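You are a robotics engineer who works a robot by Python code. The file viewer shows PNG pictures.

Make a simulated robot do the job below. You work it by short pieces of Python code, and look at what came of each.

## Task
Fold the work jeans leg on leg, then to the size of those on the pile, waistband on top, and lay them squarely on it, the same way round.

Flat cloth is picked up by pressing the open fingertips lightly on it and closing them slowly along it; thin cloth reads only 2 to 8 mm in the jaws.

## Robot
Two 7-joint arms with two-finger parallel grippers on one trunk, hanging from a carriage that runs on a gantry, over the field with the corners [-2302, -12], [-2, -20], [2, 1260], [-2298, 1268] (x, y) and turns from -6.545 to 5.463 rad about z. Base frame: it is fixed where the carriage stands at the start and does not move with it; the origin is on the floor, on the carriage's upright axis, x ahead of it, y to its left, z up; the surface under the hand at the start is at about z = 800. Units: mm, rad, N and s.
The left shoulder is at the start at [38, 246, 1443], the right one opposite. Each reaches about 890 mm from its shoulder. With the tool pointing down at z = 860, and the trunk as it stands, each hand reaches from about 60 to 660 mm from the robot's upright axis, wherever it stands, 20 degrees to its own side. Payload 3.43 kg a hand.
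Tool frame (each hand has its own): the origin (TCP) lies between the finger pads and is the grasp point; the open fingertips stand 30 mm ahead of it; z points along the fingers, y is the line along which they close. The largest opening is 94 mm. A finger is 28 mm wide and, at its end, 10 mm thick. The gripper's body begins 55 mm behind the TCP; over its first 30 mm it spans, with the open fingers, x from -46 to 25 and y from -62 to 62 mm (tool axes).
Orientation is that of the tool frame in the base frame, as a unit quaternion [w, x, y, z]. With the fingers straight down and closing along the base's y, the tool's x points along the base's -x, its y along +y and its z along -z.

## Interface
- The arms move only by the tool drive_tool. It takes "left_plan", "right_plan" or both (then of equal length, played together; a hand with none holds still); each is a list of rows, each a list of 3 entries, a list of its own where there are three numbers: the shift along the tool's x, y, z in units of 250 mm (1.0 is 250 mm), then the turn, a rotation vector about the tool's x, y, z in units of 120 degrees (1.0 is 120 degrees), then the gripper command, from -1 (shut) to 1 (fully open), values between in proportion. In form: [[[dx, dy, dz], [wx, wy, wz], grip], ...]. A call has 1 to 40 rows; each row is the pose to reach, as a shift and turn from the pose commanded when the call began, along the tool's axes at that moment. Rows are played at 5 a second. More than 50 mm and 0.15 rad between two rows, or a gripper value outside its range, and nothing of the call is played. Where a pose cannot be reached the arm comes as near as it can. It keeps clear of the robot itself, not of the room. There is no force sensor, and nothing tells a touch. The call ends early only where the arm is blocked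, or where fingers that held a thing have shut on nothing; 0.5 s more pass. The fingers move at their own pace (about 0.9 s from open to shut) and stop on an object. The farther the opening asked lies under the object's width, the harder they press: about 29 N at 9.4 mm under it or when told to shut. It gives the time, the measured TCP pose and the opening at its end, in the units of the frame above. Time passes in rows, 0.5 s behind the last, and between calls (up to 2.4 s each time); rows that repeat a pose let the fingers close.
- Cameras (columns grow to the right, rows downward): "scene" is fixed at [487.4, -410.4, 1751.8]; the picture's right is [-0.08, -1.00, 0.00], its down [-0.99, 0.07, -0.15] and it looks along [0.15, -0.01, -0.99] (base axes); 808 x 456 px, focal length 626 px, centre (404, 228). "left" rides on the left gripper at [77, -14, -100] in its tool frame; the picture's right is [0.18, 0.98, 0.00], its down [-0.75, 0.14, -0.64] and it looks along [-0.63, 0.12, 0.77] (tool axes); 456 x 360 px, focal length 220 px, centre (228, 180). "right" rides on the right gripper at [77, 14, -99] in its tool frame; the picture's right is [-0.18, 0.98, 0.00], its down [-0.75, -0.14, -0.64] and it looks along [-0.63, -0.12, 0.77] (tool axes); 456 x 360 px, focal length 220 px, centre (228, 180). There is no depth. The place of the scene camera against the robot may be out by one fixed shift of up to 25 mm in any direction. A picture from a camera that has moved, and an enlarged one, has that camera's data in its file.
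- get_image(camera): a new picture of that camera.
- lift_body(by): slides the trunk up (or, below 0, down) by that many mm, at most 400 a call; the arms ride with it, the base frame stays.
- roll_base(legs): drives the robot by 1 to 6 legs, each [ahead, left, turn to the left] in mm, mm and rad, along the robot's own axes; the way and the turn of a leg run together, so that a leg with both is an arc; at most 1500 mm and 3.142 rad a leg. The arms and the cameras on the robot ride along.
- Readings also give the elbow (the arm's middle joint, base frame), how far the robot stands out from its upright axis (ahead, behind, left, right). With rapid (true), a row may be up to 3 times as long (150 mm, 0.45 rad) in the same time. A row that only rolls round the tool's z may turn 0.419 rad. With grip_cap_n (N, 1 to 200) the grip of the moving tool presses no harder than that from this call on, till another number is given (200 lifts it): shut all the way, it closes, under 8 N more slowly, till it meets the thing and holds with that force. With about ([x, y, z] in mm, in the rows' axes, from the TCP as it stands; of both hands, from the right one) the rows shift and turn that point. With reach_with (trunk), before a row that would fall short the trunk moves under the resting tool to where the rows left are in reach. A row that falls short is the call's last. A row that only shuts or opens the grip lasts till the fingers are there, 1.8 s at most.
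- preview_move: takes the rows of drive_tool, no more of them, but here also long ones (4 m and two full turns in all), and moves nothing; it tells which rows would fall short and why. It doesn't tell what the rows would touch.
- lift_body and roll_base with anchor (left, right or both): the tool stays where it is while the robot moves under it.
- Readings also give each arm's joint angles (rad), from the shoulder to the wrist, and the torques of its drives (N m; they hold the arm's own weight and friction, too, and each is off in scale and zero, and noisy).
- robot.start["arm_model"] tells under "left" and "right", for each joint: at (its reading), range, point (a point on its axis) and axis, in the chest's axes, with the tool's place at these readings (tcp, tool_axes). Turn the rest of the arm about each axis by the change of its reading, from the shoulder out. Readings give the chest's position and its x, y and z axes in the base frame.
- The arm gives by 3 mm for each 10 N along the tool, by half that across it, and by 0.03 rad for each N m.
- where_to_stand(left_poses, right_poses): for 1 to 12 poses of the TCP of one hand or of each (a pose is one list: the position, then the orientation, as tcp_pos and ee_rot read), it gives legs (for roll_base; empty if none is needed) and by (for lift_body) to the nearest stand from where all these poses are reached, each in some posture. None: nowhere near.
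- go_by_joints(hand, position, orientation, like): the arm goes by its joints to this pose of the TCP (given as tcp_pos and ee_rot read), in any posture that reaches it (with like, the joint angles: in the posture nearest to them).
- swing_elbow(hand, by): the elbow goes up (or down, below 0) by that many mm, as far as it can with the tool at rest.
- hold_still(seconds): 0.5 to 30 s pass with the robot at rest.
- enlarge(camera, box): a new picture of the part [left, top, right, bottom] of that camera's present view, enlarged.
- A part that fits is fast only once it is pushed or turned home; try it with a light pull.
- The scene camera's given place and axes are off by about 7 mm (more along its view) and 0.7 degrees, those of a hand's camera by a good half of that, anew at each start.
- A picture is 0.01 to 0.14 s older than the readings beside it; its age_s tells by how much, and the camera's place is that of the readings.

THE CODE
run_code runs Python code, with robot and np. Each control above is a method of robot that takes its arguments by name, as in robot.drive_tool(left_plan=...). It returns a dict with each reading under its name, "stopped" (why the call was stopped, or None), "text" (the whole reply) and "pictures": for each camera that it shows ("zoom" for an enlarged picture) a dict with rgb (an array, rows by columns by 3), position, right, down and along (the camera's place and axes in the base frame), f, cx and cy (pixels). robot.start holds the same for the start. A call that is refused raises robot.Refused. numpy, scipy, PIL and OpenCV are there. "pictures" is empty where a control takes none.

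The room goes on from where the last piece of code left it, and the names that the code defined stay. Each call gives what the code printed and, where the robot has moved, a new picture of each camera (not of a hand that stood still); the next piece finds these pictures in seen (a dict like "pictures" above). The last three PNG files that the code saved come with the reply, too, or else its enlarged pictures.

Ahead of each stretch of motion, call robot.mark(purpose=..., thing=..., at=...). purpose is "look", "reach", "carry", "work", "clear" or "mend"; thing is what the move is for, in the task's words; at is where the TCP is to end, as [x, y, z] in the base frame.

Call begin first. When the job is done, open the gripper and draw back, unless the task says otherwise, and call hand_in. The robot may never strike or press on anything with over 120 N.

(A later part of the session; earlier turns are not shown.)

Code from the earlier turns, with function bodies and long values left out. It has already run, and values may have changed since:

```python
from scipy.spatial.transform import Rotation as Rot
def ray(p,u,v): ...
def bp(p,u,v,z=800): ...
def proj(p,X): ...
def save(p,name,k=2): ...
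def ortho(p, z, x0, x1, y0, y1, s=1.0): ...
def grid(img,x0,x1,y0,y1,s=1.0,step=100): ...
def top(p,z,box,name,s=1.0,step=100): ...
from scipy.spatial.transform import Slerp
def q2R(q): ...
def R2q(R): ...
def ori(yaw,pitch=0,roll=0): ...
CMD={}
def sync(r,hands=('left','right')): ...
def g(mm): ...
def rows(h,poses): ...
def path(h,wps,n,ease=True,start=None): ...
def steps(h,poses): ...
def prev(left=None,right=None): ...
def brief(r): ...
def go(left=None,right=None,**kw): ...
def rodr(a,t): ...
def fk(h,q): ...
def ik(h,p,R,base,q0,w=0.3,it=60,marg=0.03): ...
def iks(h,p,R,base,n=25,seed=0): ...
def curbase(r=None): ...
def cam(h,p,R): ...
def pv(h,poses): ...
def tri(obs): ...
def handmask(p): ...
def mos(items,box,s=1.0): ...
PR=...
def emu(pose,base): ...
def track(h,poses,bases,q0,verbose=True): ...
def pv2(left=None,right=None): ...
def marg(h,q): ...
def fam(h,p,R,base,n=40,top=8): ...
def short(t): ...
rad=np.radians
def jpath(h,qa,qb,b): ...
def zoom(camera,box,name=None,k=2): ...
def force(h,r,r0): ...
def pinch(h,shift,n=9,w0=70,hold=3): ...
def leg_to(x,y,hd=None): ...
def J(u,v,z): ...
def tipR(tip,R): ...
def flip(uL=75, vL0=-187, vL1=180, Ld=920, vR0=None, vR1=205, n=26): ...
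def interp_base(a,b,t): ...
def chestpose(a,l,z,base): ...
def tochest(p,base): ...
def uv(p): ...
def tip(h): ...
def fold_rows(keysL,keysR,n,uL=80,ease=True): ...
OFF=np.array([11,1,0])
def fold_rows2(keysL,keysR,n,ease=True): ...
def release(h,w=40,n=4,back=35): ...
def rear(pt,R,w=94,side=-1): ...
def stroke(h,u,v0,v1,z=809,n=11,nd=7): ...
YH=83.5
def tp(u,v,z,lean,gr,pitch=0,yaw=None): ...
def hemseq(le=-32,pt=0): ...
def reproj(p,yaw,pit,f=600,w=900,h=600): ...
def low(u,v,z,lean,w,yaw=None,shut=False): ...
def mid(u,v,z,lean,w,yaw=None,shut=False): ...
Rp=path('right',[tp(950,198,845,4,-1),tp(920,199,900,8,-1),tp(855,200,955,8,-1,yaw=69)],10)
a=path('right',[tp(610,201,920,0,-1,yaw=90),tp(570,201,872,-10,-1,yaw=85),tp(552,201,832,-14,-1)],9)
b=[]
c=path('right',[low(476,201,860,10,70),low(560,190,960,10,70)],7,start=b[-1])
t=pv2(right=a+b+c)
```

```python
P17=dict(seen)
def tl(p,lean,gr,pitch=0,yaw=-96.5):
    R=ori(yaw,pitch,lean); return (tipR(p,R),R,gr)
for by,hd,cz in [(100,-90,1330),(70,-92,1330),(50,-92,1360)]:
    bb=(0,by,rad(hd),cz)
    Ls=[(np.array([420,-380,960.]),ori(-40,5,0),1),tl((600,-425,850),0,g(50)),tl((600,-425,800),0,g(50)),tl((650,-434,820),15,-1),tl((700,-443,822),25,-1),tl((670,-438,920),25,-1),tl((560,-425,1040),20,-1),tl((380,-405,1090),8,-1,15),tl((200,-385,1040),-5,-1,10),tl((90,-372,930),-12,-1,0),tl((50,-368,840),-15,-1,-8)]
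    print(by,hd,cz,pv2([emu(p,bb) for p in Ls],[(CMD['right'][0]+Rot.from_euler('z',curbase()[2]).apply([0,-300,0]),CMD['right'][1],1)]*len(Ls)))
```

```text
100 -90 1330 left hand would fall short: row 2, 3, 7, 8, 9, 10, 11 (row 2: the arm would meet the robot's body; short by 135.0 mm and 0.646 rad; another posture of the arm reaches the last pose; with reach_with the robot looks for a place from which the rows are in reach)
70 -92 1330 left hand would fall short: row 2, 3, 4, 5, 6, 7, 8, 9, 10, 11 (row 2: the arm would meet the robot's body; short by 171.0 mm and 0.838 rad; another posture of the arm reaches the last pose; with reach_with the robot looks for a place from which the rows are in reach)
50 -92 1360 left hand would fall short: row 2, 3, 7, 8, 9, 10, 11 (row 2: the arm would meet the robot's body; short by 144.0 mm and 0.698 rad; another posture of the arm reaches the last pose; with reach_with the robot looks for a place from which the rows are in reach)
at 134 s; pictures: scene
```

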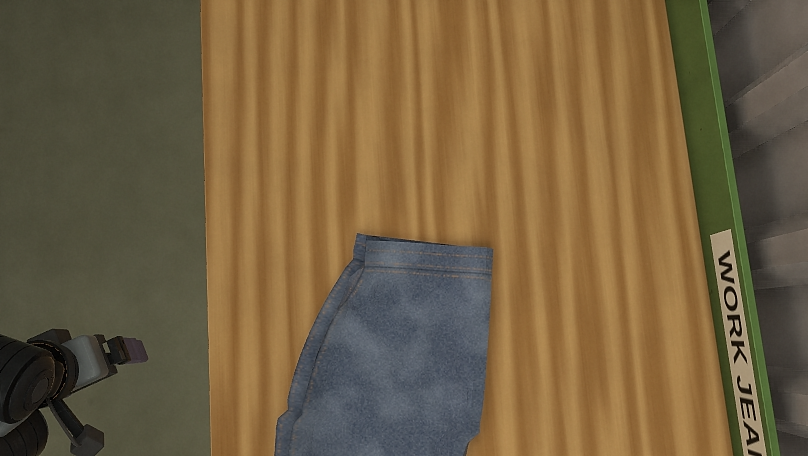

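```python
def tw(p,lean,gr,out=0,yaw=-96.5):
    """lean>0: fingers toward the bundle's +x; out>0: fingers toward the bundle's -y (far side); yaw says where the camera looks"""
    return None
def hand(p,psi,lean=0,out=0,flip=False,gr=-1):
    # psi: bundle axis heading (deg) pointing from the held end toward the hip fold (about -6.5 now); flip: camera on the far side
    R=ori(psi-90,out,lean)
    if flip: R=R*Rot.from_euler('z',180,degrees=True)
    return (tipR(p,R),R,gr)
def best(h,seq,n=40):
    S=iks(h,seq[0][0][0],seq[0][0][1],seq[0][1],n); res=[]; seenq=[]
    for q,pts in S:
        if any(np.abs(q-s).max()<0.3 for s in seenq): continue
        seenq.append(q)
        o=track(h,[s[0] for s in seq],[s[1] for s in seq],q,False)
        res.append((max(x[1] for x in o),min(marg(h,x[0]) for x in o),q,o))
    res.sort(key=lambda x:(round(x[0]),-x[1])); return res
def dens(seq,k=3):
    out=[seq[0]]
    for (a,ba),(b,bb) in zip(seq[:-1],seq[1:]):
        sl=Slerp([0,1],Rot.concatenate([a[1],b[1]]))
        for t in np.arange(1,k+1)/k: out.append(((a[0]*(1-t)+b[0]*t,sl(t),b[2]),interp_base(ba,bb,t)))
    return out
bb=(0,80,rad(-92),1360)
for fl in (False,True):
    seq=[(hand(p,-6.5,le,o,fl),bb) for p,le,o in [((600,-425,850),0,0),((600,-425,800),0,0),((700,-443,822),25,0),((670,-438,920),25,0),((560,-425,1040),20,0),((380,-405,1090),8,10),((200,-385,1040),-5,5),((90,-372,930),-12,0),((50,-368,840),-15,-5)]]
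    res=best('left',dens(seq)); print('flip',fl)
    for e,m,q,o in res[:3]:
        print(round(e,1),round(m,2))
        for x in o[::3]: print('    ',x[0].round(2),round(x[1]),tochest(x[3][3],bb).round())
```

```text
flip False
0.1 0.03
     [ 0.87  0.83 -0.59  0.43 -1.28 -0.54  0.79] 0 [ 241.  484. 1223.]
     [ 0.92  0.69 -0.33  0.06 -0.97 -0.71  0.32] 0 [ 271.  453. 1221.]
     [ 0.85  0.78 -0.8   0.36 -0.79 -0.64  0.62] 0 [ 246.  469. 1206.]
     [ 0.79  1.01 -0.73  0.9  -1.21 -0.79  1.07] 0 [ 198.  521. 1237.]
     [ 1.78  1.13 -1.99  1.45 -1.43 -0.23  1.81] 0 [ 208.  541. 1382.]
     [ 1.93  1.14 -1.96  1.96 -1.43 -0.1   2.3 ] 0 [ 201.  542. 1409.]
     [ 1.76  0.84 -1.9   1.99 -1.23  0.01  2.62] 0 [ 285.  479. 1397.]
     [ 1.5   0.57 -1.92  1.77 -1.01 -0.04  2.65] 0 [ 339.  405. 1328.]
     [ 1.32  0.4  -1.96  1.47 -0.89  0.04  2.56] 0 [ 350.  353. 1269.]
50.8 0.03
     [ 0.51  0.48  0.63  0.85 -0.74 -1.52 -0.11] 0 [ 204.  418. 1116.]
     [ 0.53  0.52  0.5   0.66 -0.61 -1.32 -0.18] 0 [ 207.  428. 1126.]
     [ 0.51  0.65  0.06  0.67 -0.28 -1.09 -0.17] 0 [ 198.  452. 1140.]
     [ 0.36  0.61  0.31  1.15 -0.48 -1.46 -0.09] 0 [ 163.  448. 1115.]
     [ 0.4   0.35  0.47  1.63 -0.45 -1.98 -0.24] 0 [ 188.  377. 1083.]
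     [ 0.17  0.19  0.2   2.1   0.15 -1.98 -0.42] 44 [ 125.  317. 1038.]
     [ 0.08 -0.02 -0.06  2.1   0.15 -1.98 -0.15] 48 [  98.  236. 1025.]
     [ 0.12 -0.17 -0.16  1.84  0.17 -1.97 -0.05] 0 [ 110.  185. 1033.]
     [ 0.12 -0.25 -0.12  1.55  0.18 -1.77 -0.08] 0 [ 110.  159. 1039.]
50.8 0.03
     [ 0.58  0.62  0.43  0.66 -1.08 -1.33  0.28] 0 [ 211.  453. 1150.]
     [ 0.6   0.62  0.3   0.5  -0.84 -1.17  0.09] 0 [ 217.  450. 1153.]
     [ 0.55  0.7  -0.07  0.62 -0.45 -1.03  0.04] 0 [ 202.  463. 1154.]
     [ 0.4   0.68  0.24  1.07 -0.8  -1.4   0.24] 0 [ 169.  466. 1134.]
     [ 0.4   0.35  0.47  1.63 -0.45 -1.98 -0.24] 0 [ 189.  376. 1083.]
     [ 0.17  0.19  0.2   2.1   0.15 -1.98 -0.42] 44 [ 125.  316. 1038.]
     [ 0.08 -0.03 -0.06  2.1   0.15 -1.98 -0.15] 48 [  98.  235. 1025.]
     [ 0.12 -0.17 -0.16  1.84  0.16 -1.97 -0.05] 0 [ 110.  184. 1033.]
     [ 0.12 -0.25 -0.12  1.55  0.18 -1.77 -0.08] 0 [ 109.  158. 1039.]
flip True
0.1 0.03
     [ 1.28  0.92 -1.98  0.73 -0.98  0.33 -1.7 ] 0 [ 254.  499. 1282.]
     [ 1.14  0.76 -2.03  0.46 -0.88  0.47 -1.7 ] 0 [ 273.  461. 1236.]
     [ 1.12  0.71 -2.12  0.35 -0.8   0.15 -1.66] 0 [ 281.  446. 1226.]
     [ 1.44  1.03 -2.01  0.98 -1.05 -0.2  -1.62] 0 [ 235.  522. 1321.]
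     [ 1.77  1.14 -1.98  1.45 -1.44 -0.23 -1.33] 0 [ 208.  541. 1381.]
     [ 1.93  1.14 -1.96  1.96 -1.42 -0.1  -0.84] 0 [ 201.  542. 1409.]
     [ 1.76  0.84 -1.9   1.99 -1.23  0.01 -0.52] 0 [ 285.  479. 1397.]
     [ 1.5   0.57 -1.92  1.77 -1.01 -0.04 -0.49] 0 [ 339.  405. 1328.]
     [ 1.32  0.4  -1.96  1.47 -0.89  0.04 -0.58] 0 [ 350.  353. 1269.]
0.1 0.03
     [ 0.86  0.83 -0.58  0.44 -1.28 -0.55 -2.36] 0 [ 241.  484. 1222.]
     [ 0.92  0.69 -0.34  0.06 -0.97 -0.71 -2.82] 0 [ 271.  453. 1221.]
     [ 0.85  0.78 -0.8   0.36 -0.79 -0.64 -2.52] 0 [ 246.  469. 1206.]
     [ 0.79  1.01 -0.73  0.9  -1.21 -0.79 -2.07] 0 [ 198.  521. 1237.]
     [ 1.78  1.13 -1.99  1.45 -1.43 -0.23 -1.33] 0 [ 208.  541. 1382.]
     [ 1.93  1.14 -1.96  1.96 -1.42 -0.1  -0.84] 0 [ 201.  542. 1409.]
     [ 1.76  0.84 -1.9   1.99 -1.23  0.01 -0.52] 0 [ 285.  479. 1397.]
     [ 1.5   0.57 -1.92  1.77 -1.01 -0.04 -0.49] 0 [ 339.  405. 1328.]
     [ 1.32  0.4  -1.96  1.47 -0.89  0.04 -0.58] 0 [ 350.  353. 1269.]
0.1 0.03
     [ 1.48  0.89 -2.48  0.87 -0.69  0.51 -1.39] 0 [ 266.  496. 1314.]
     [ 1.28  0.79 -2.45  0.67 -0.58  0.59 -1.34] 0 [ 275.  473. 1265.]
     [ 1.24  0.71 -2.54  0.52 -0.63  0.29 -1.33] 0 [ 285.  453. 1247.]
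     [ 1.67  0.92 -2.54  1.05 -0.87  0.02 -1.38] 0 [ 260.  506. 1357.]
     [ 2.08  1.03 -2.48  1.51 -1.24 -0.05 -1.24] 0 [ 220.  526. 1431.]
     [ 2.19  1.07 -2.3   1.98 -1.27 -0.03 -0.8 ] 0 [ 202.  532. 1450.]
     [ 1.96  0.78 -2.17  2.01 -1.05  0.08 -0.47] 0 [ 287.  465. 1442.]
     [ 1.65  0.51 -2.14  1.79 -0.84  0.04 -0.4 ] 0 [ 349.  389. 1368.]
     [ 1.44  0.35 -2.17  1.5  -0.73  0.12 -0.47] 0 [ 362.  337. 1300.]
at 134 s; pictures: none, as the robot has not moved
```

```python
pre=hand((598,-428,915),-6.5,0,0,True,1)
robot.mark(purpose="reach", thing="work jeans (waistband)", at=pre[0].tolist())
r=robot.roll_base(legs=[leg_to(-6,80,rad(-92))]); sync(r); brief(r)
PA=robot.get_image(camera='right')['pictures']['right']; save(PA,'a.png',2)
q,e,a_,pts=ik('left',pre[0],pre[1],curbase(),[1.45,0.95,-2.15,0.95,-0.95,0.3,-1.6]); print(q.round(2),e,a_)
jpath('left',r['left_joint angles'],q,curbase())
try:
    r=robot.go_by_joints(hand='left',position=pre[0].tolist(),orientation=R2q(pre[1]),like=q.tolist()); sync(r); brief(r)
except robot.Refused as ex: print('refused',ex)
```

```text
t 136.2 stopped None base [1.9, 85.2, -1.609] chest [-1.3, 82.0, 1405.4]
left [335.7, -351.5, 965.2] cmd [ 335.7 -351.5  965.2] dang 0.0 w 91.6 elbow [342.0, -26.0, 1085.0] 
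   q [0.079, 0.312, -0.117, 1.78, 0.829, -2.014, 0.759] 
   tq [8.9, 5.2, 3.92, 7.46, -0.04, 0.11, 0.0]
right [-105.7, -403.5, 996.0] cmd [-105.7 -403.5  996. ] dang 0.0 w 70.2 elbow [-382.0, -259.0, 1359.0] 
   q [1.452, 0.457, -1.871, 1.635, -1.052, -0.157, 0.164] 
   tq [22.17, -0.15, 9.12, 1.77, 0.39, 0.0, 0.02]
[ 1.4   0.93 -2.16  0.81 -0.94  0.39 -1.6 ] 0.08375165676719766 0.0002480089587774474
[ 338. -349.  965.] [ 0.    0.05 -1.  ] [ 345.  -24. 1085.]
[ 328. -445.  978.] [ 0.31 -0.19 -0.93] [ 360.  -74. 1104.]
[ 297. -530.  994.] [ 0.41 -0.49 -0.77] [ 377. -116. 1130.]
[ 261. -588.  993.] [ 0.31 -0.71 -0.63] [ 394. -151. 1162.]
[ 249. -613.  966.] [ 0.13 -0.78 -0.61] [ 413. -177. 1199.]
[ 286. -605.  925.] [-0.   -0.7  -0.71] [ 432. -194. 1237.]
[ 373. -569.  896.] [-0.03 -0.51 -0.86] [ 453. -202. 1277.]
[ 489. -508.  901.] [ 0.01 -0.25 -0.97] [ 473. -201. 1315.]
[ 598. -428.  945.] [ 0. -0. -1.] [ 494. -191. 1351.]
t 140.2 stopped None base [2.0, 85.0, -1.609] chest [-1.0, 81.9, 1405.4]
left [597.7, -428.4, 944.8] cmd [ 597.7 -428.4  944.8] dang 0.0 w 91.6 elbow [492.0, -192.0, 1349.0] 
   q [1.391, 0.934, -2.138, 0.808, -0.948, 0.379, -1.623] 
   tq [15.79, 4.28, 5.05, -4.85, -0.03, 0.15, -0.05]
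right [-105.5, -403.4, 995.8] cmd [-105.5 -403.4  995.8] dang 0.0 w 70.2 elbow [-382.0, -259.0, 1359.0] 
   q [1.452, 0.457, -1.871, 1.635, -1.052, -0.157, 0.164] 
   tq [22.04, 0.1, 9.27, 1.96, 0.38, -0.06, 0.04]
at 140 s; pictures: scene, right, left, a.png
```

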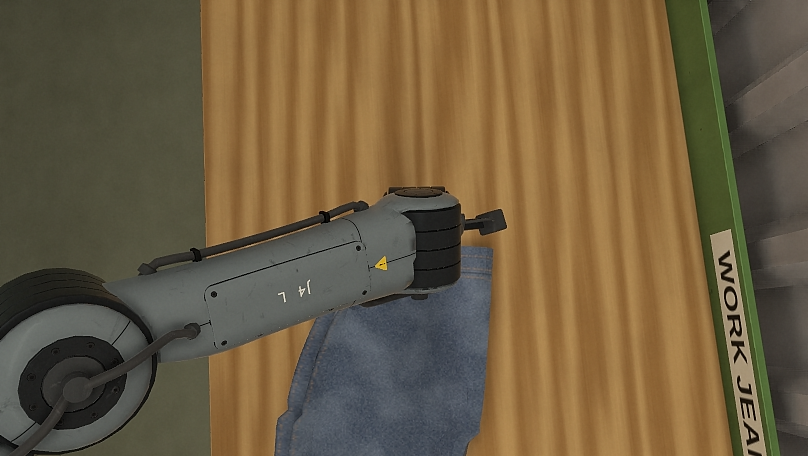

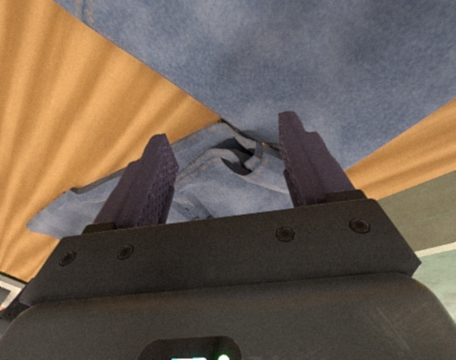

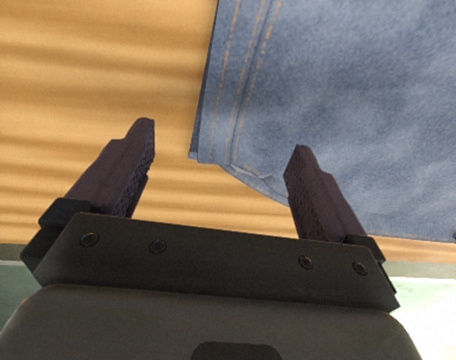

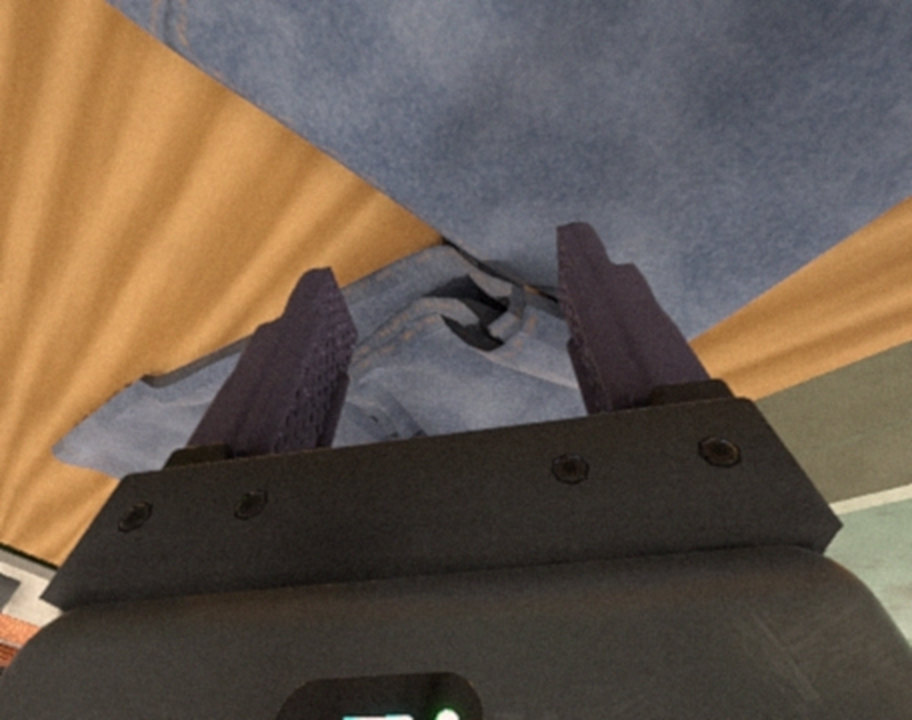

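```python
P18=dict(seen); L18=P18['left']
top(L18,808,(450,720,-560,-280),'a.png',3,50)
zr=zoom('right',[150,80,310,206],'zr.png')
for q_ in [(217,0),(203,70),(189,157),(199,155)]: print(bp(L18,*q_,806).round())
for cz in (1405,1370,1345):
    bb=(2,85,-1.609,cz)
    Ls=[hand(p,-6.5,le,o,True) for p,le,o in [((605,-428,850),0,0),((605,-428,799),0,0),((650,-434,820),15,0),((700,-443,822),25,0),((670,-438,920),25,0),((560,-425,1040),20,0),((380,-405,1090),8,10),((200,-385,1040),-5,5),((90,-372,930),-12,0),((50,-368,840),-15,-5)]]
    print(cz,pv2([emu(p,bb) for p in Ls],[(CMD['right'][0]+[-150,100,0],CMD['right'][1],1)]*len(Ls)))
```

```text
[ 613. -504.  806.]
[ 625. -449.  806.]
[ 644. -343.  806.]
[ 631. -347.  806.]
1405 left hand would fall short: row 4 (row 4: joint 3 at its end (1 is at the shoulder); short by 24.0 mm and 0.087 rad; another posture of the arm reaches the last pose; with reach_with the robot looks for a place from which the rows are in reach)
1370 every row is in reach
1345 every row is in reach
at 140 s; pictures: scene, a.png, zr.png
```

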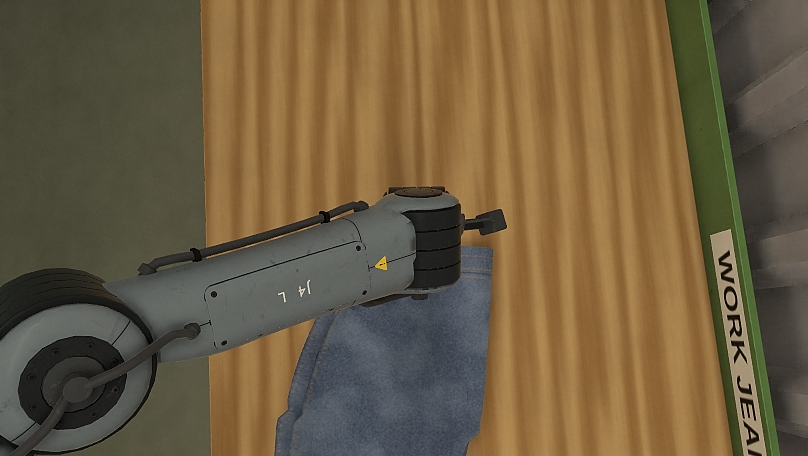

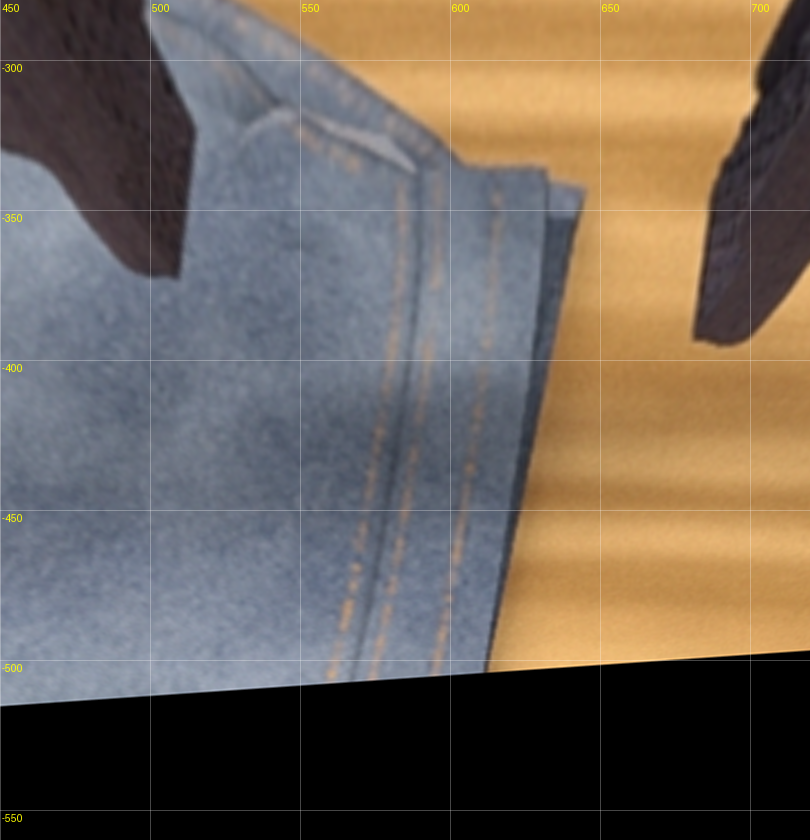

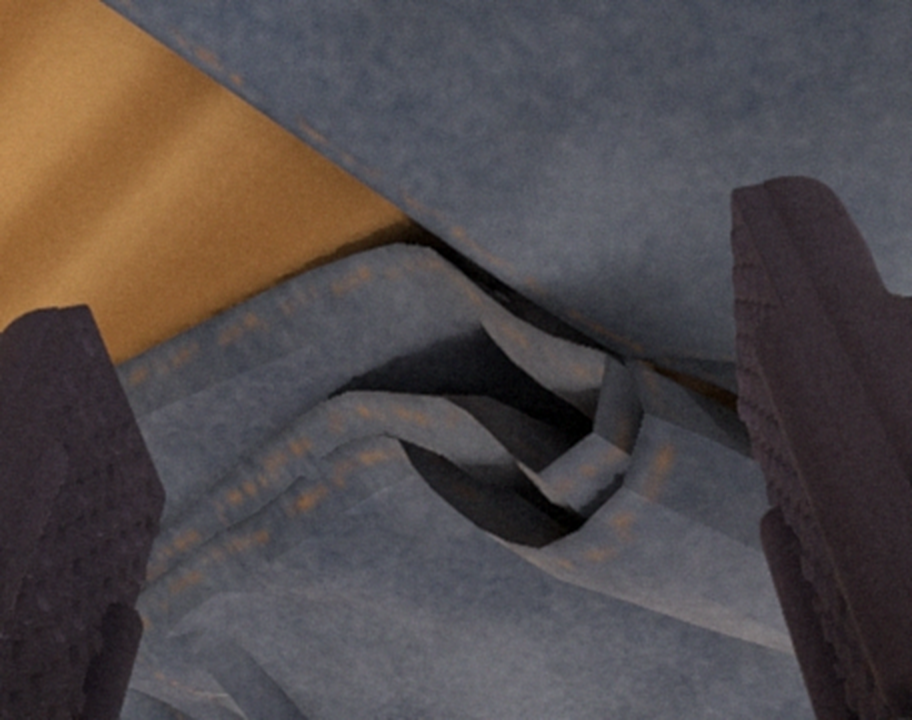

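```python
robot.mark(purpose="reach", thing="work jeans (waistband)", at=[604,-426,830])
r=robot.lift_body(by=-45); sync(r); CMD['left'][2]=1; CMD['right'][2]=g(70)
dx=np.array([np.cos(rad(-10)),np.sin(rad(-10)),0]); c0=np.array([605,-424,0.])
a=path('left',[hand(c0+[0,0,830],-10,0,0,True,g(58)),hand(c0+[0,0,800.5],-10,-2,0,True,g(57))],8); a+=[a[-1]]
b=[hand(c0-dx*19*i/8+[0,0,800.5],-10,-2,0,True,g(57*(1-i/8))) for i in range(1,9)]; b+=[b[-1]]*4
t=pv2(a+b); print(t,steps('left',a+b))
if 'every row' in t:
    r=go(a+b,grip_cap_n=20); zl=zoom('left',[110,30,340,212],'zl.png')
```

```text
every row is in reach (np.float64(11.0), 0.016)
t 145.7 stopped None base [1.9, 85.0, -1.609] chest [0.1, 81.3, 1360.3]
left [592.3, -423.6, 836.4] cmd [ 587.3 -420.9  830.5] dang 0.005 w 13.9 elbow [461.0, -205.0, 1252.0] 
   q [1.197, 0.803, -2.145, 0.579, -0.81, 0.525, -1.653] 
   tq [10.81, 2.89, 3.33, -2.02, -0.06, 0.74, -0.05]
right [-103.8, -404.2, 951.4] cmd [-105.7 -403.6  951.6] dang 0.002 w 70.2 elbow [-382.0, -259.0, 1314.0] 
   q [1.454, 0.457, -1.873, 1.635, -1.052, -0.157, 0.166] 
   tq [21.9, 0.14, 9.33, 1.77, 0.45, -0.04, 0.01]
EXTRA ["left joints allow a turn about the tool's z of: [1.571, -4.887]"]
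at 146 s; pictures: scene, right, left, zl.png
```

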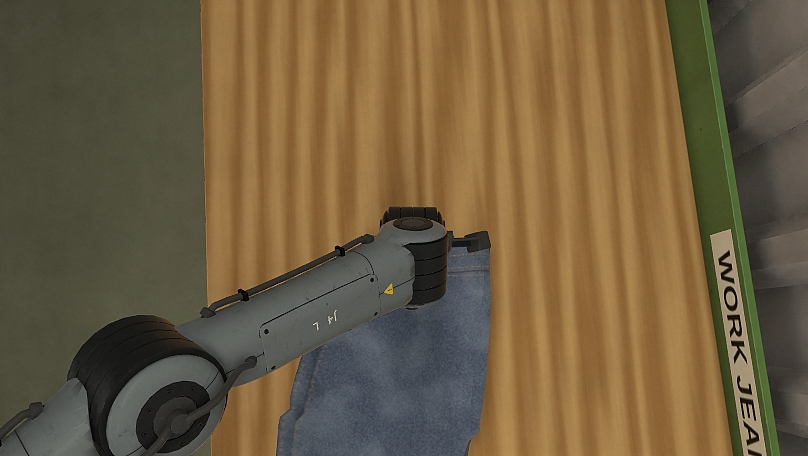

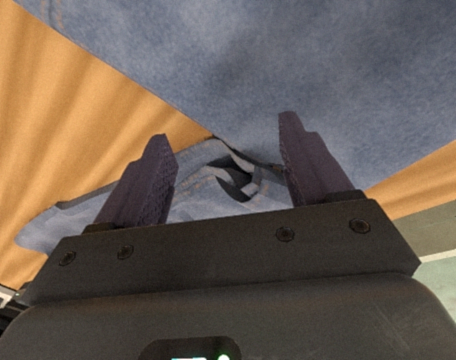

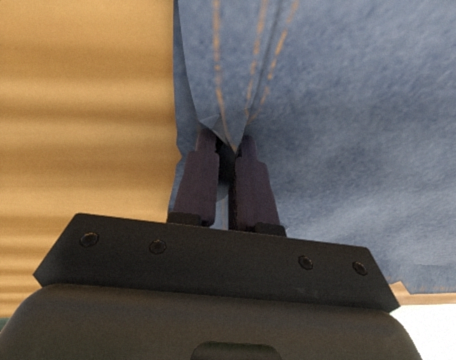

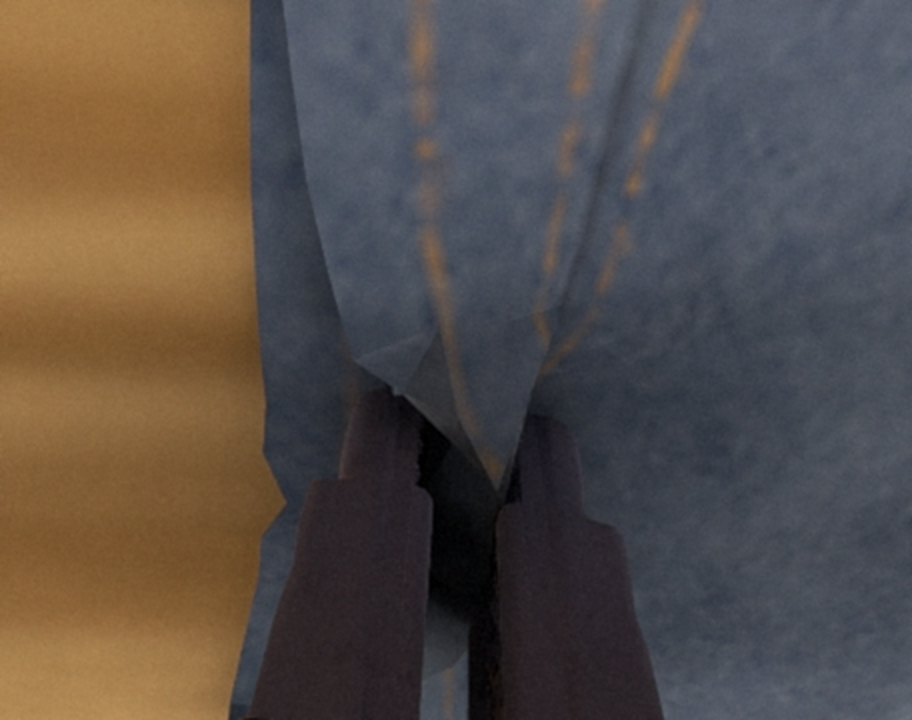

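```python
def outer(p,psi,lean,w,flip=True,out=0,shut=False,sgn=1):
    """pose with the pad edge of the finger on the +psi side (sgn=1) or the -psi side (sgn=-1) at p"""
    _,R,_=hand(p,psi,lean,out,flip); y=R.apply([0,1,0]); d=np.array([np.cos(rad(psi)),np.sin(rad(psi)),0])*sgn
    y=y*np.sign(y@d); return (np.array(p,float)-y*w/2-R.apply([0,0,30]),R,-1 if shut else g(w))
robot.mark(purpose="mend", thing="work jeans (waistband, grip anew)", at=[604,-426,834])
a=[hand(c0-dx*12+[0,0,812],-10,-3,0,True,g(25)),hand(c0-dx*6+[0,0,816],-10,-4,0,True,g(45)),hand(c0+[0,0,818],-10,-5,0,True,g(64)),outer(c0+dx*34+[0,0,815],-10,-6,64),outer(c0+dx*34+[0,0,813],-10,-6,64)]
r=go(a); zl=zoom('left',[110,30,340,212],'zl.png')
```

```text
t 147.3 stopped None base [1.9, 85.0, -1.609] chest [-1.2, 81.9, 1360.3]
left [609.7, -424.7, 845.9] cmd [ 610.2 -424.9  846.2] dang 0.004 w 63.5 elbow [437.0, -213.0, 1228.0] 
   q [1.145, 0.703, -2.323, 0.318, -0.719, 0.852, -1.606] 
   tq [17.1, 7.72, 2.06, -6.78, -0.21, 0.15, -0.02]
right [-105.7, -403.3, 951.3] cmd [-105.7 -403.6  951.6] dang 0.0 w 70.2 elbow [-382.0, -259.0, 1314.0] 
   q [1.454, 0.457, -1.873, 1.637, -1.052, -0.157, 0.166] 
   tq [21.62, 0.48, 9.18, 1.87, 0.44, -0.04, 0.02]
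EXTRA ["left joints allow a turn about the tool's z of: [1.571, -4.538]"]
at 147 s; pictures: scene, left, zl.png
```

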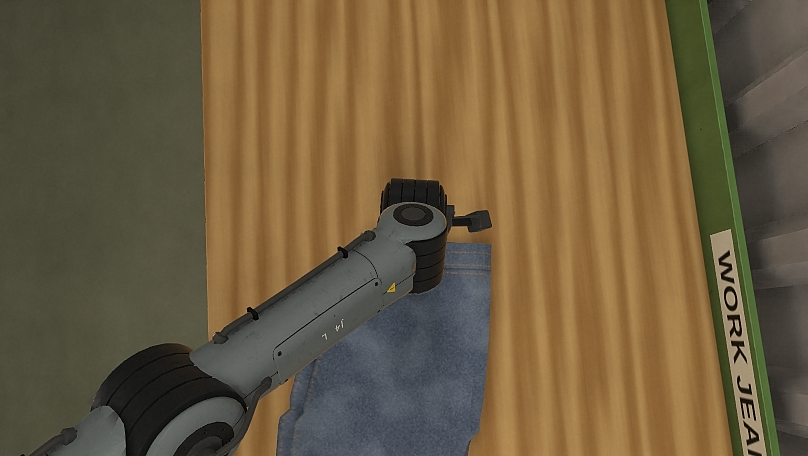

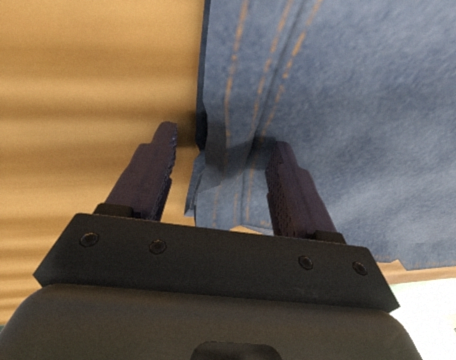

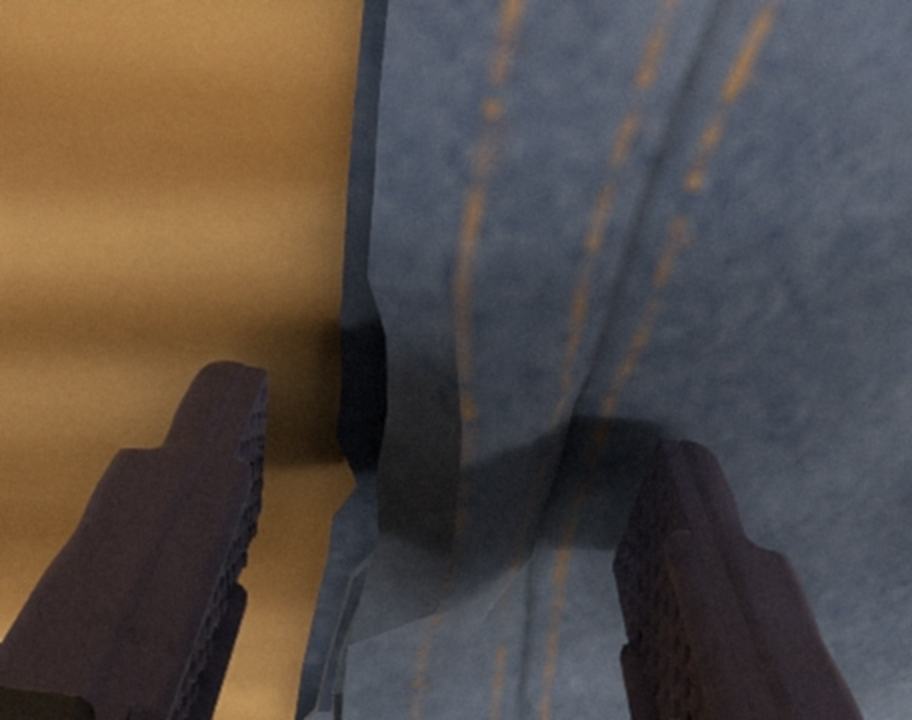

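```python
L19=seen['left']; e=bp(L19,196.3,125.8,801); print(e, (e-c0)@dx)
e0=float((e-c0)@dx)
def seq_close(base):
    a=[outer(c0+dx*(e0+5)+[0,0,806],-10,-6,62),outer(c0+dx*(e0+4)+[0,0,798],-10,-6,62),outer(c0+dx*(e0+4)+[0,0,798],-10,-6,62)]
    b=[]
    for i,w in enumerate([55,48,41,34,27,20,12,0]):
        wl=max(w+5,16); le=-min(14,np.degrees(np.arcsin(6.5/wl)))
        q=outer(c0+dx*(e0+4-(62-wl)*0.85)+[0,0,798],-10,le,wl); b.append((q[0],q[1],g(w)))
    return a,b+[b[-1]]*4
a,b=seq_close(None); t=pv2(a+b); print(t)
if 'every row' not in t:
    r=robot.lift_body(by=-10); sync(r); t=pv2(a+b); print(t)
if 'every row' in t:
    r=go(a+b,grip_cap_n=24); zl=zoom('left',[110,30,340,212],'zl.png')
```

```text
[ 627.94023276 -432.63199429  801.        ] 24.09064915192379
every row is in reach
t 150.7 stopped None base [1.9, 85.0, -1.609] chest [-0.3, 81.4, 1360.2]
left [597.2, -424.7, 834.2] cmd [ 593.7 -422.   829. ] dang 0.01 w 13.1 elbow [437.0, -197.0, 1201.0] 
   q [1.045, 0.686, -2.573, 0.216, -0.129, 1.152, -1.07] 
   tq [10.47, 6.14, 1.43, -5.06, 0.03, -0.23, -0.04]
right [-104.4, -404.1, 951.3] cmd [-105.7 -403.6  951.6] dang 0.002 w 70.2 elbow [-382.0, -259.0, 1314.0] 
   q [1.454, 0.457, -1.873, 1.637, -1.052, -0.157, 0.166] 
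   tq [22.08, 0.28, 9.33, 1.87, 0.42, -0.01, -0.01]
EXTRA ["left joints allow a turn about the tool's z of: [1.92, -4.189]"]
at 151 s; pictures: scene, left, zl.png
```

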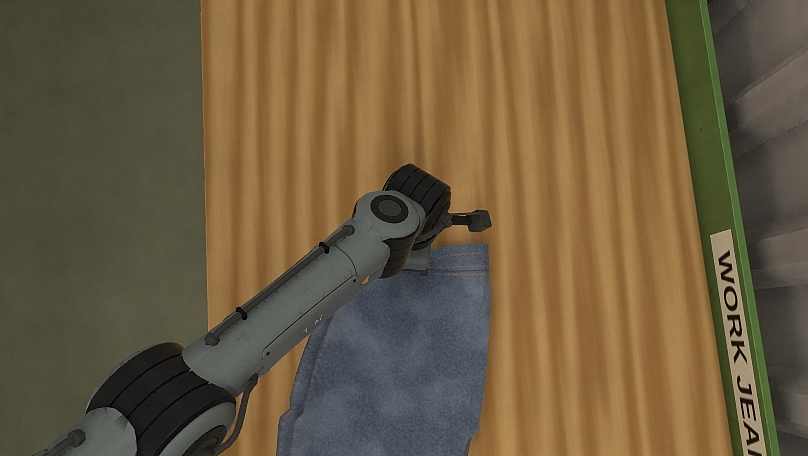

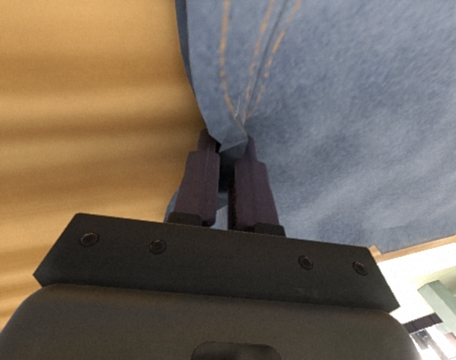

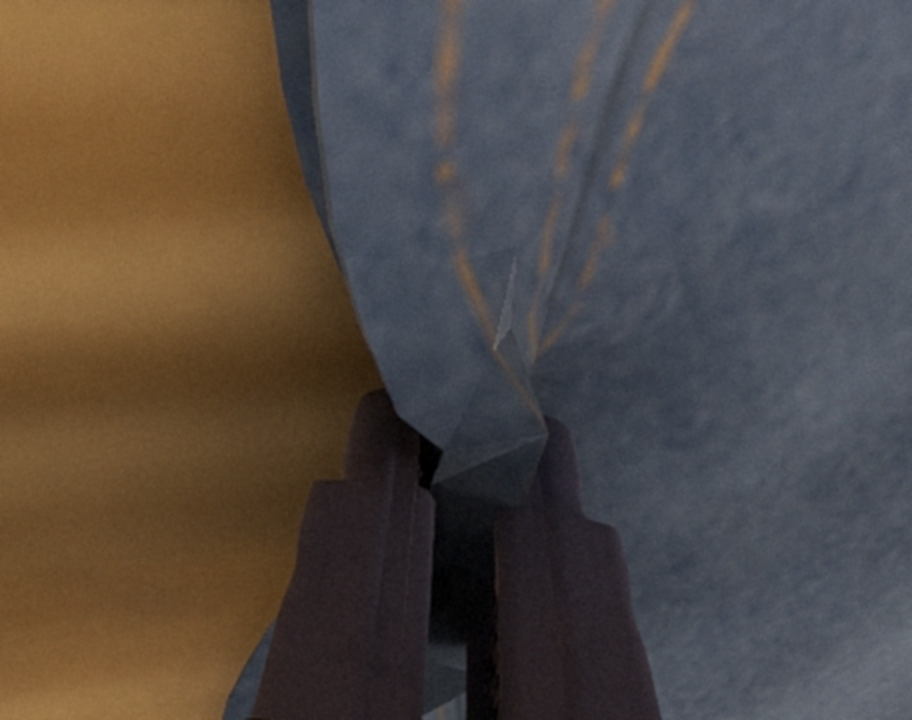

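```python
t0=tip('left'); print(t0)
Lp=path('left',[hand(t0+dx*8+[0,0,22],-10,-4,0,True),hand(t0+dx*55+[0,0,30],-9,14,0,True),hand(t0+dx*108+[0,0,34],-8,25,0,True)],10)
t=pv2(Lp); print(t,steps('left',Lp))
if 'every row' in t:
    robot.mark(purpose="work", thing="work jeans (draw the knee fold off the pile)", at=Lp[-1][0].tolist())
    r=go(Lp); PA=robot.get_image(camera='right')['pictures']['right']; save(PA,'a.png',2)
```

```text
[ 586.5134679  -420.74032561  799.93537516]
every row is in reach (np.float64(16.2), 0.086)
t 153.1 stopped None base [1.9, 85.0, -1.609] chest [-1.6, 82.0, 1361.1]
left [679.4, -437.8, 860.5] cmd [ 680.3 -437.7  861.1] dang 0.012 w 11.5 elbow [461.0, -208.0, 1259.0] 
   q [1.236, 0.799, -2.236, 0.586, -0.771, 0.113, -1.571] 
   tq [17.5, 8.17, 2.32, -7.17, 0.06, -1.05, -0.05]
right [-106.2, -403.1, 951.3] cmd [-105.7 -403.6  951.6] dang 0.0 w 70.2 elbow [-382.0, -259.0, 1314.0] 
   q [1.452, 0.457, -1.873, 1.635, -1.051, -0.157, 0.164] 
   tq [21.93, 0.25, 8.97, 2.03, 0.48, 0.0, -0.03]
EXTRA ["left joints allow a turn about the tool's z of: [1.571, -6.283]"]
at 153 s; pictures: scene, left, a.png
```

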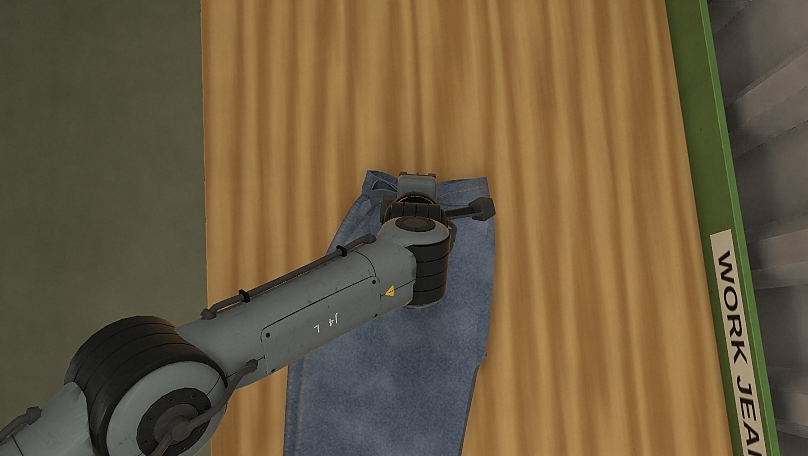

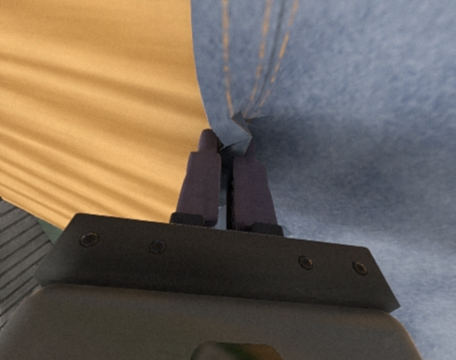

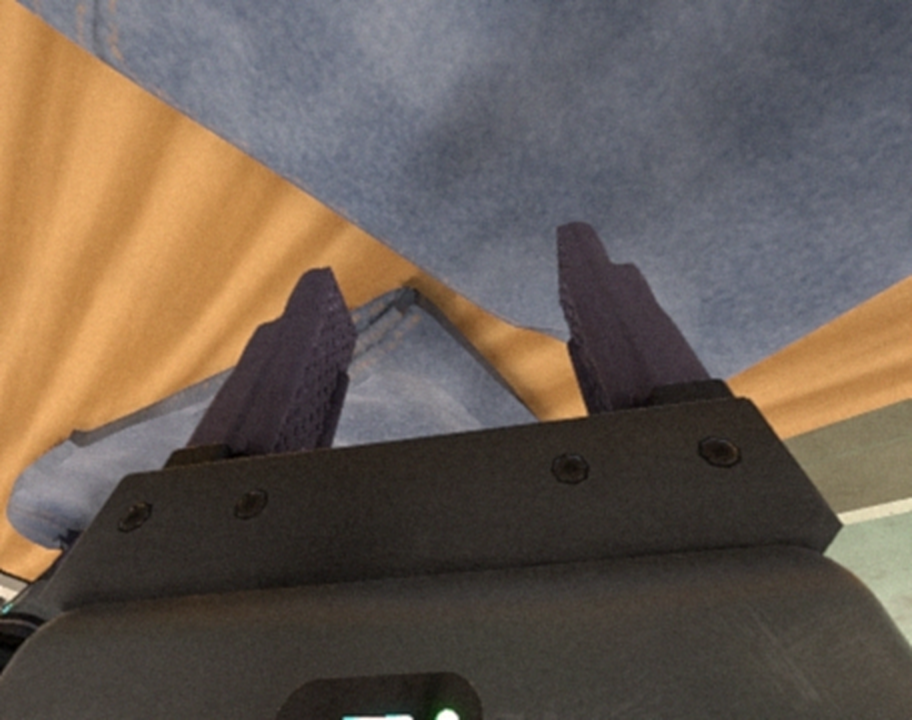

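```python
P19=dict(seen)
zr=zoom('right',[170,110,310,220],'zr.png')
for q_ in [(207,143),(240,178),(270,208)]: print(bp(PA,*q_,812).round())
mos([(P19['scene'],810,None),(PA,812,PR)],(-200,800,-620,-100),1.3).save('m.png')
for n,q_ in dict(crotch=(487,352),inner=(461,452),outer=(283,452),outer2=(289,370)).items(): print(n,(bp(P19['scene'],*q_,808)+OFF).round())
```

```text
[ -18. -391.  812.]
[ -10. -322.  812.]
[  -4. -248.  812.]
crotch [ 448. -529.  808.]
inner [ 309. -478.  808.]
outer [ 329. -221.  808.]
outer2 [ 444. -235.  808.]
at 153 s; pictures: zr.png, m.png
```

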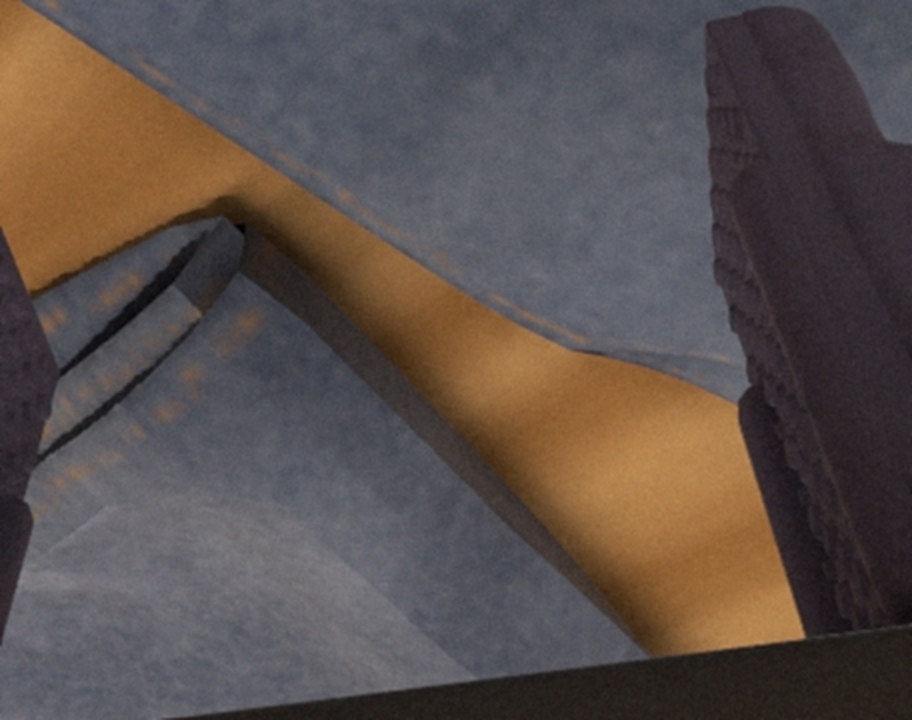

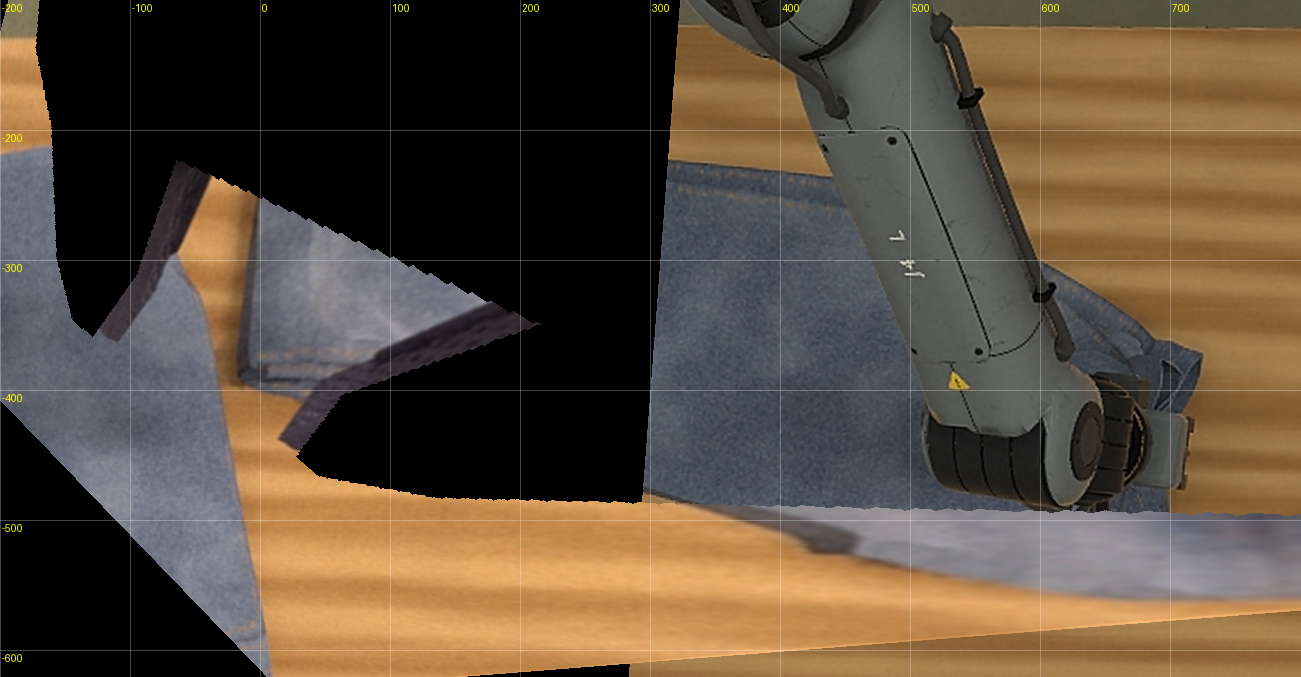

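```python
PS=-6.5
Lw=[hand(p,PS,le,o,True) for p,le,o in [((670,-437,920),25,0),((570,-424,1040),18,3),((385,-400,1100),6,8),((200,-372,1050),-8,3),((140,-362,1005),-12,0)]]
Lp=path('left',Lw,26)
Lend=[hand(p,PS,le,o,True) for p,le,o in [((85,-354,940),-14,-2),((42,-347,838),-16,-5)]]
for o in (12,20,28):
    Rp=path('right',[(np.array([-90,-330,985.]),ori(-10,8,0),g(70)),hand((-5,-222,905),PS,6,o,False,g(70))],26)
    Rend=[hand((22,-232,860),PS,8,o,False,g(70)),hand((22,-232,800),PS,8,o,False,g(70))]
    print(o,pv2(Lp+Lend,Rp+Rend),steps('left',Lp),steps('right',Rp))
_=fam('right',Rend[1][0],hand((22,-232,800),PS,8,20)[1],curbase())
```

```text
12 right hand would fall short: row 23, 24, 25, 26, 27 (row 23: joint 5, 7 at its end (1 is at the shoulder); short by 11.0 mm and 0.087 rad; another posture of the arm reaches the last pose; with reach_with the robot looks for a place from which the rows are in reach) (np.float64(36.0), 0.045) (np.float64(12.1), 0.129)
20 right hand would fall short: row 22, 23, 24, 25, 26, 27 (row 22: joint 5, 7 at its end (1 is at the shoulder); short by 7.0 mm and 0.052 rad; another posture of the arm reaches the last pose; with reach_with the robot looks for a place from which the rows are in reach) (np.float64(36.0), 0.045) (np.float64(12.4), 0.129)
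28 right hand would fall short: row 22, 23, 24, 25, 26, 27 (row 22: joint 5, 7 at its end (1 is at the shoulder); short by 12.0 mm and 0.087 rad; another posture of the arm reaches the last pose; with reach_with the robot looks for a place from which the rows are in reach) (np.float64(36.0), 0.045) (np.float64(12.7), 0.129)
[-0.08  0.13 -1.09  1.76  0.87 -1.22  0.27] marg 0.53 elb [-261.   66. 1021.]
[ 0.03  0.23 -1.19  1.78  0.67 -1.28  0.59] marg 0.63 elb [-295.   34. 1025.]
[ 0.07  0.27 -1.22  1.79  0.55 -1.3   0.75] marg 0.67 elb [-307.   21. 1028.]
[ 0.14  0.31 -1.25  1.81  0.32 -1.32  1.02] marg 0.68 elb [-3.240e+02  1.000e+00  1.034e+03]
[-0.44 -0.34 -0.62  1.75  0.94 -0.88 -0.5 ] marg 0.06 elb [-110.  160. 1068.]
[ 0.54  0.33 -1.47  1.77 -0.79 -1.25  2.33] marg 0.67 elb [-333. -115. 1079.]
[ 0.63  0.31 -1.55  1.76 -0.89 -1.21  2.51] marg 0.49 elb [-326. -139. 1093.]
[ 0.83  0.24 -1.77  1.74 -0.98 -1.09  2.83] marg 0.18 elb [-306. -188. 1130.]
[ 1.21 -0.   -2.22  1.75 -0.91 -0.83 -2.97] marg 0.03 elb [-231. -257. 1225.]
[ 1.45 -0.29 -2.52  1.78 -0.73 -0.65 -2.64] marg 0.05 elb [-143. -264. 1298.]
at 153 s; pictures: scene
```

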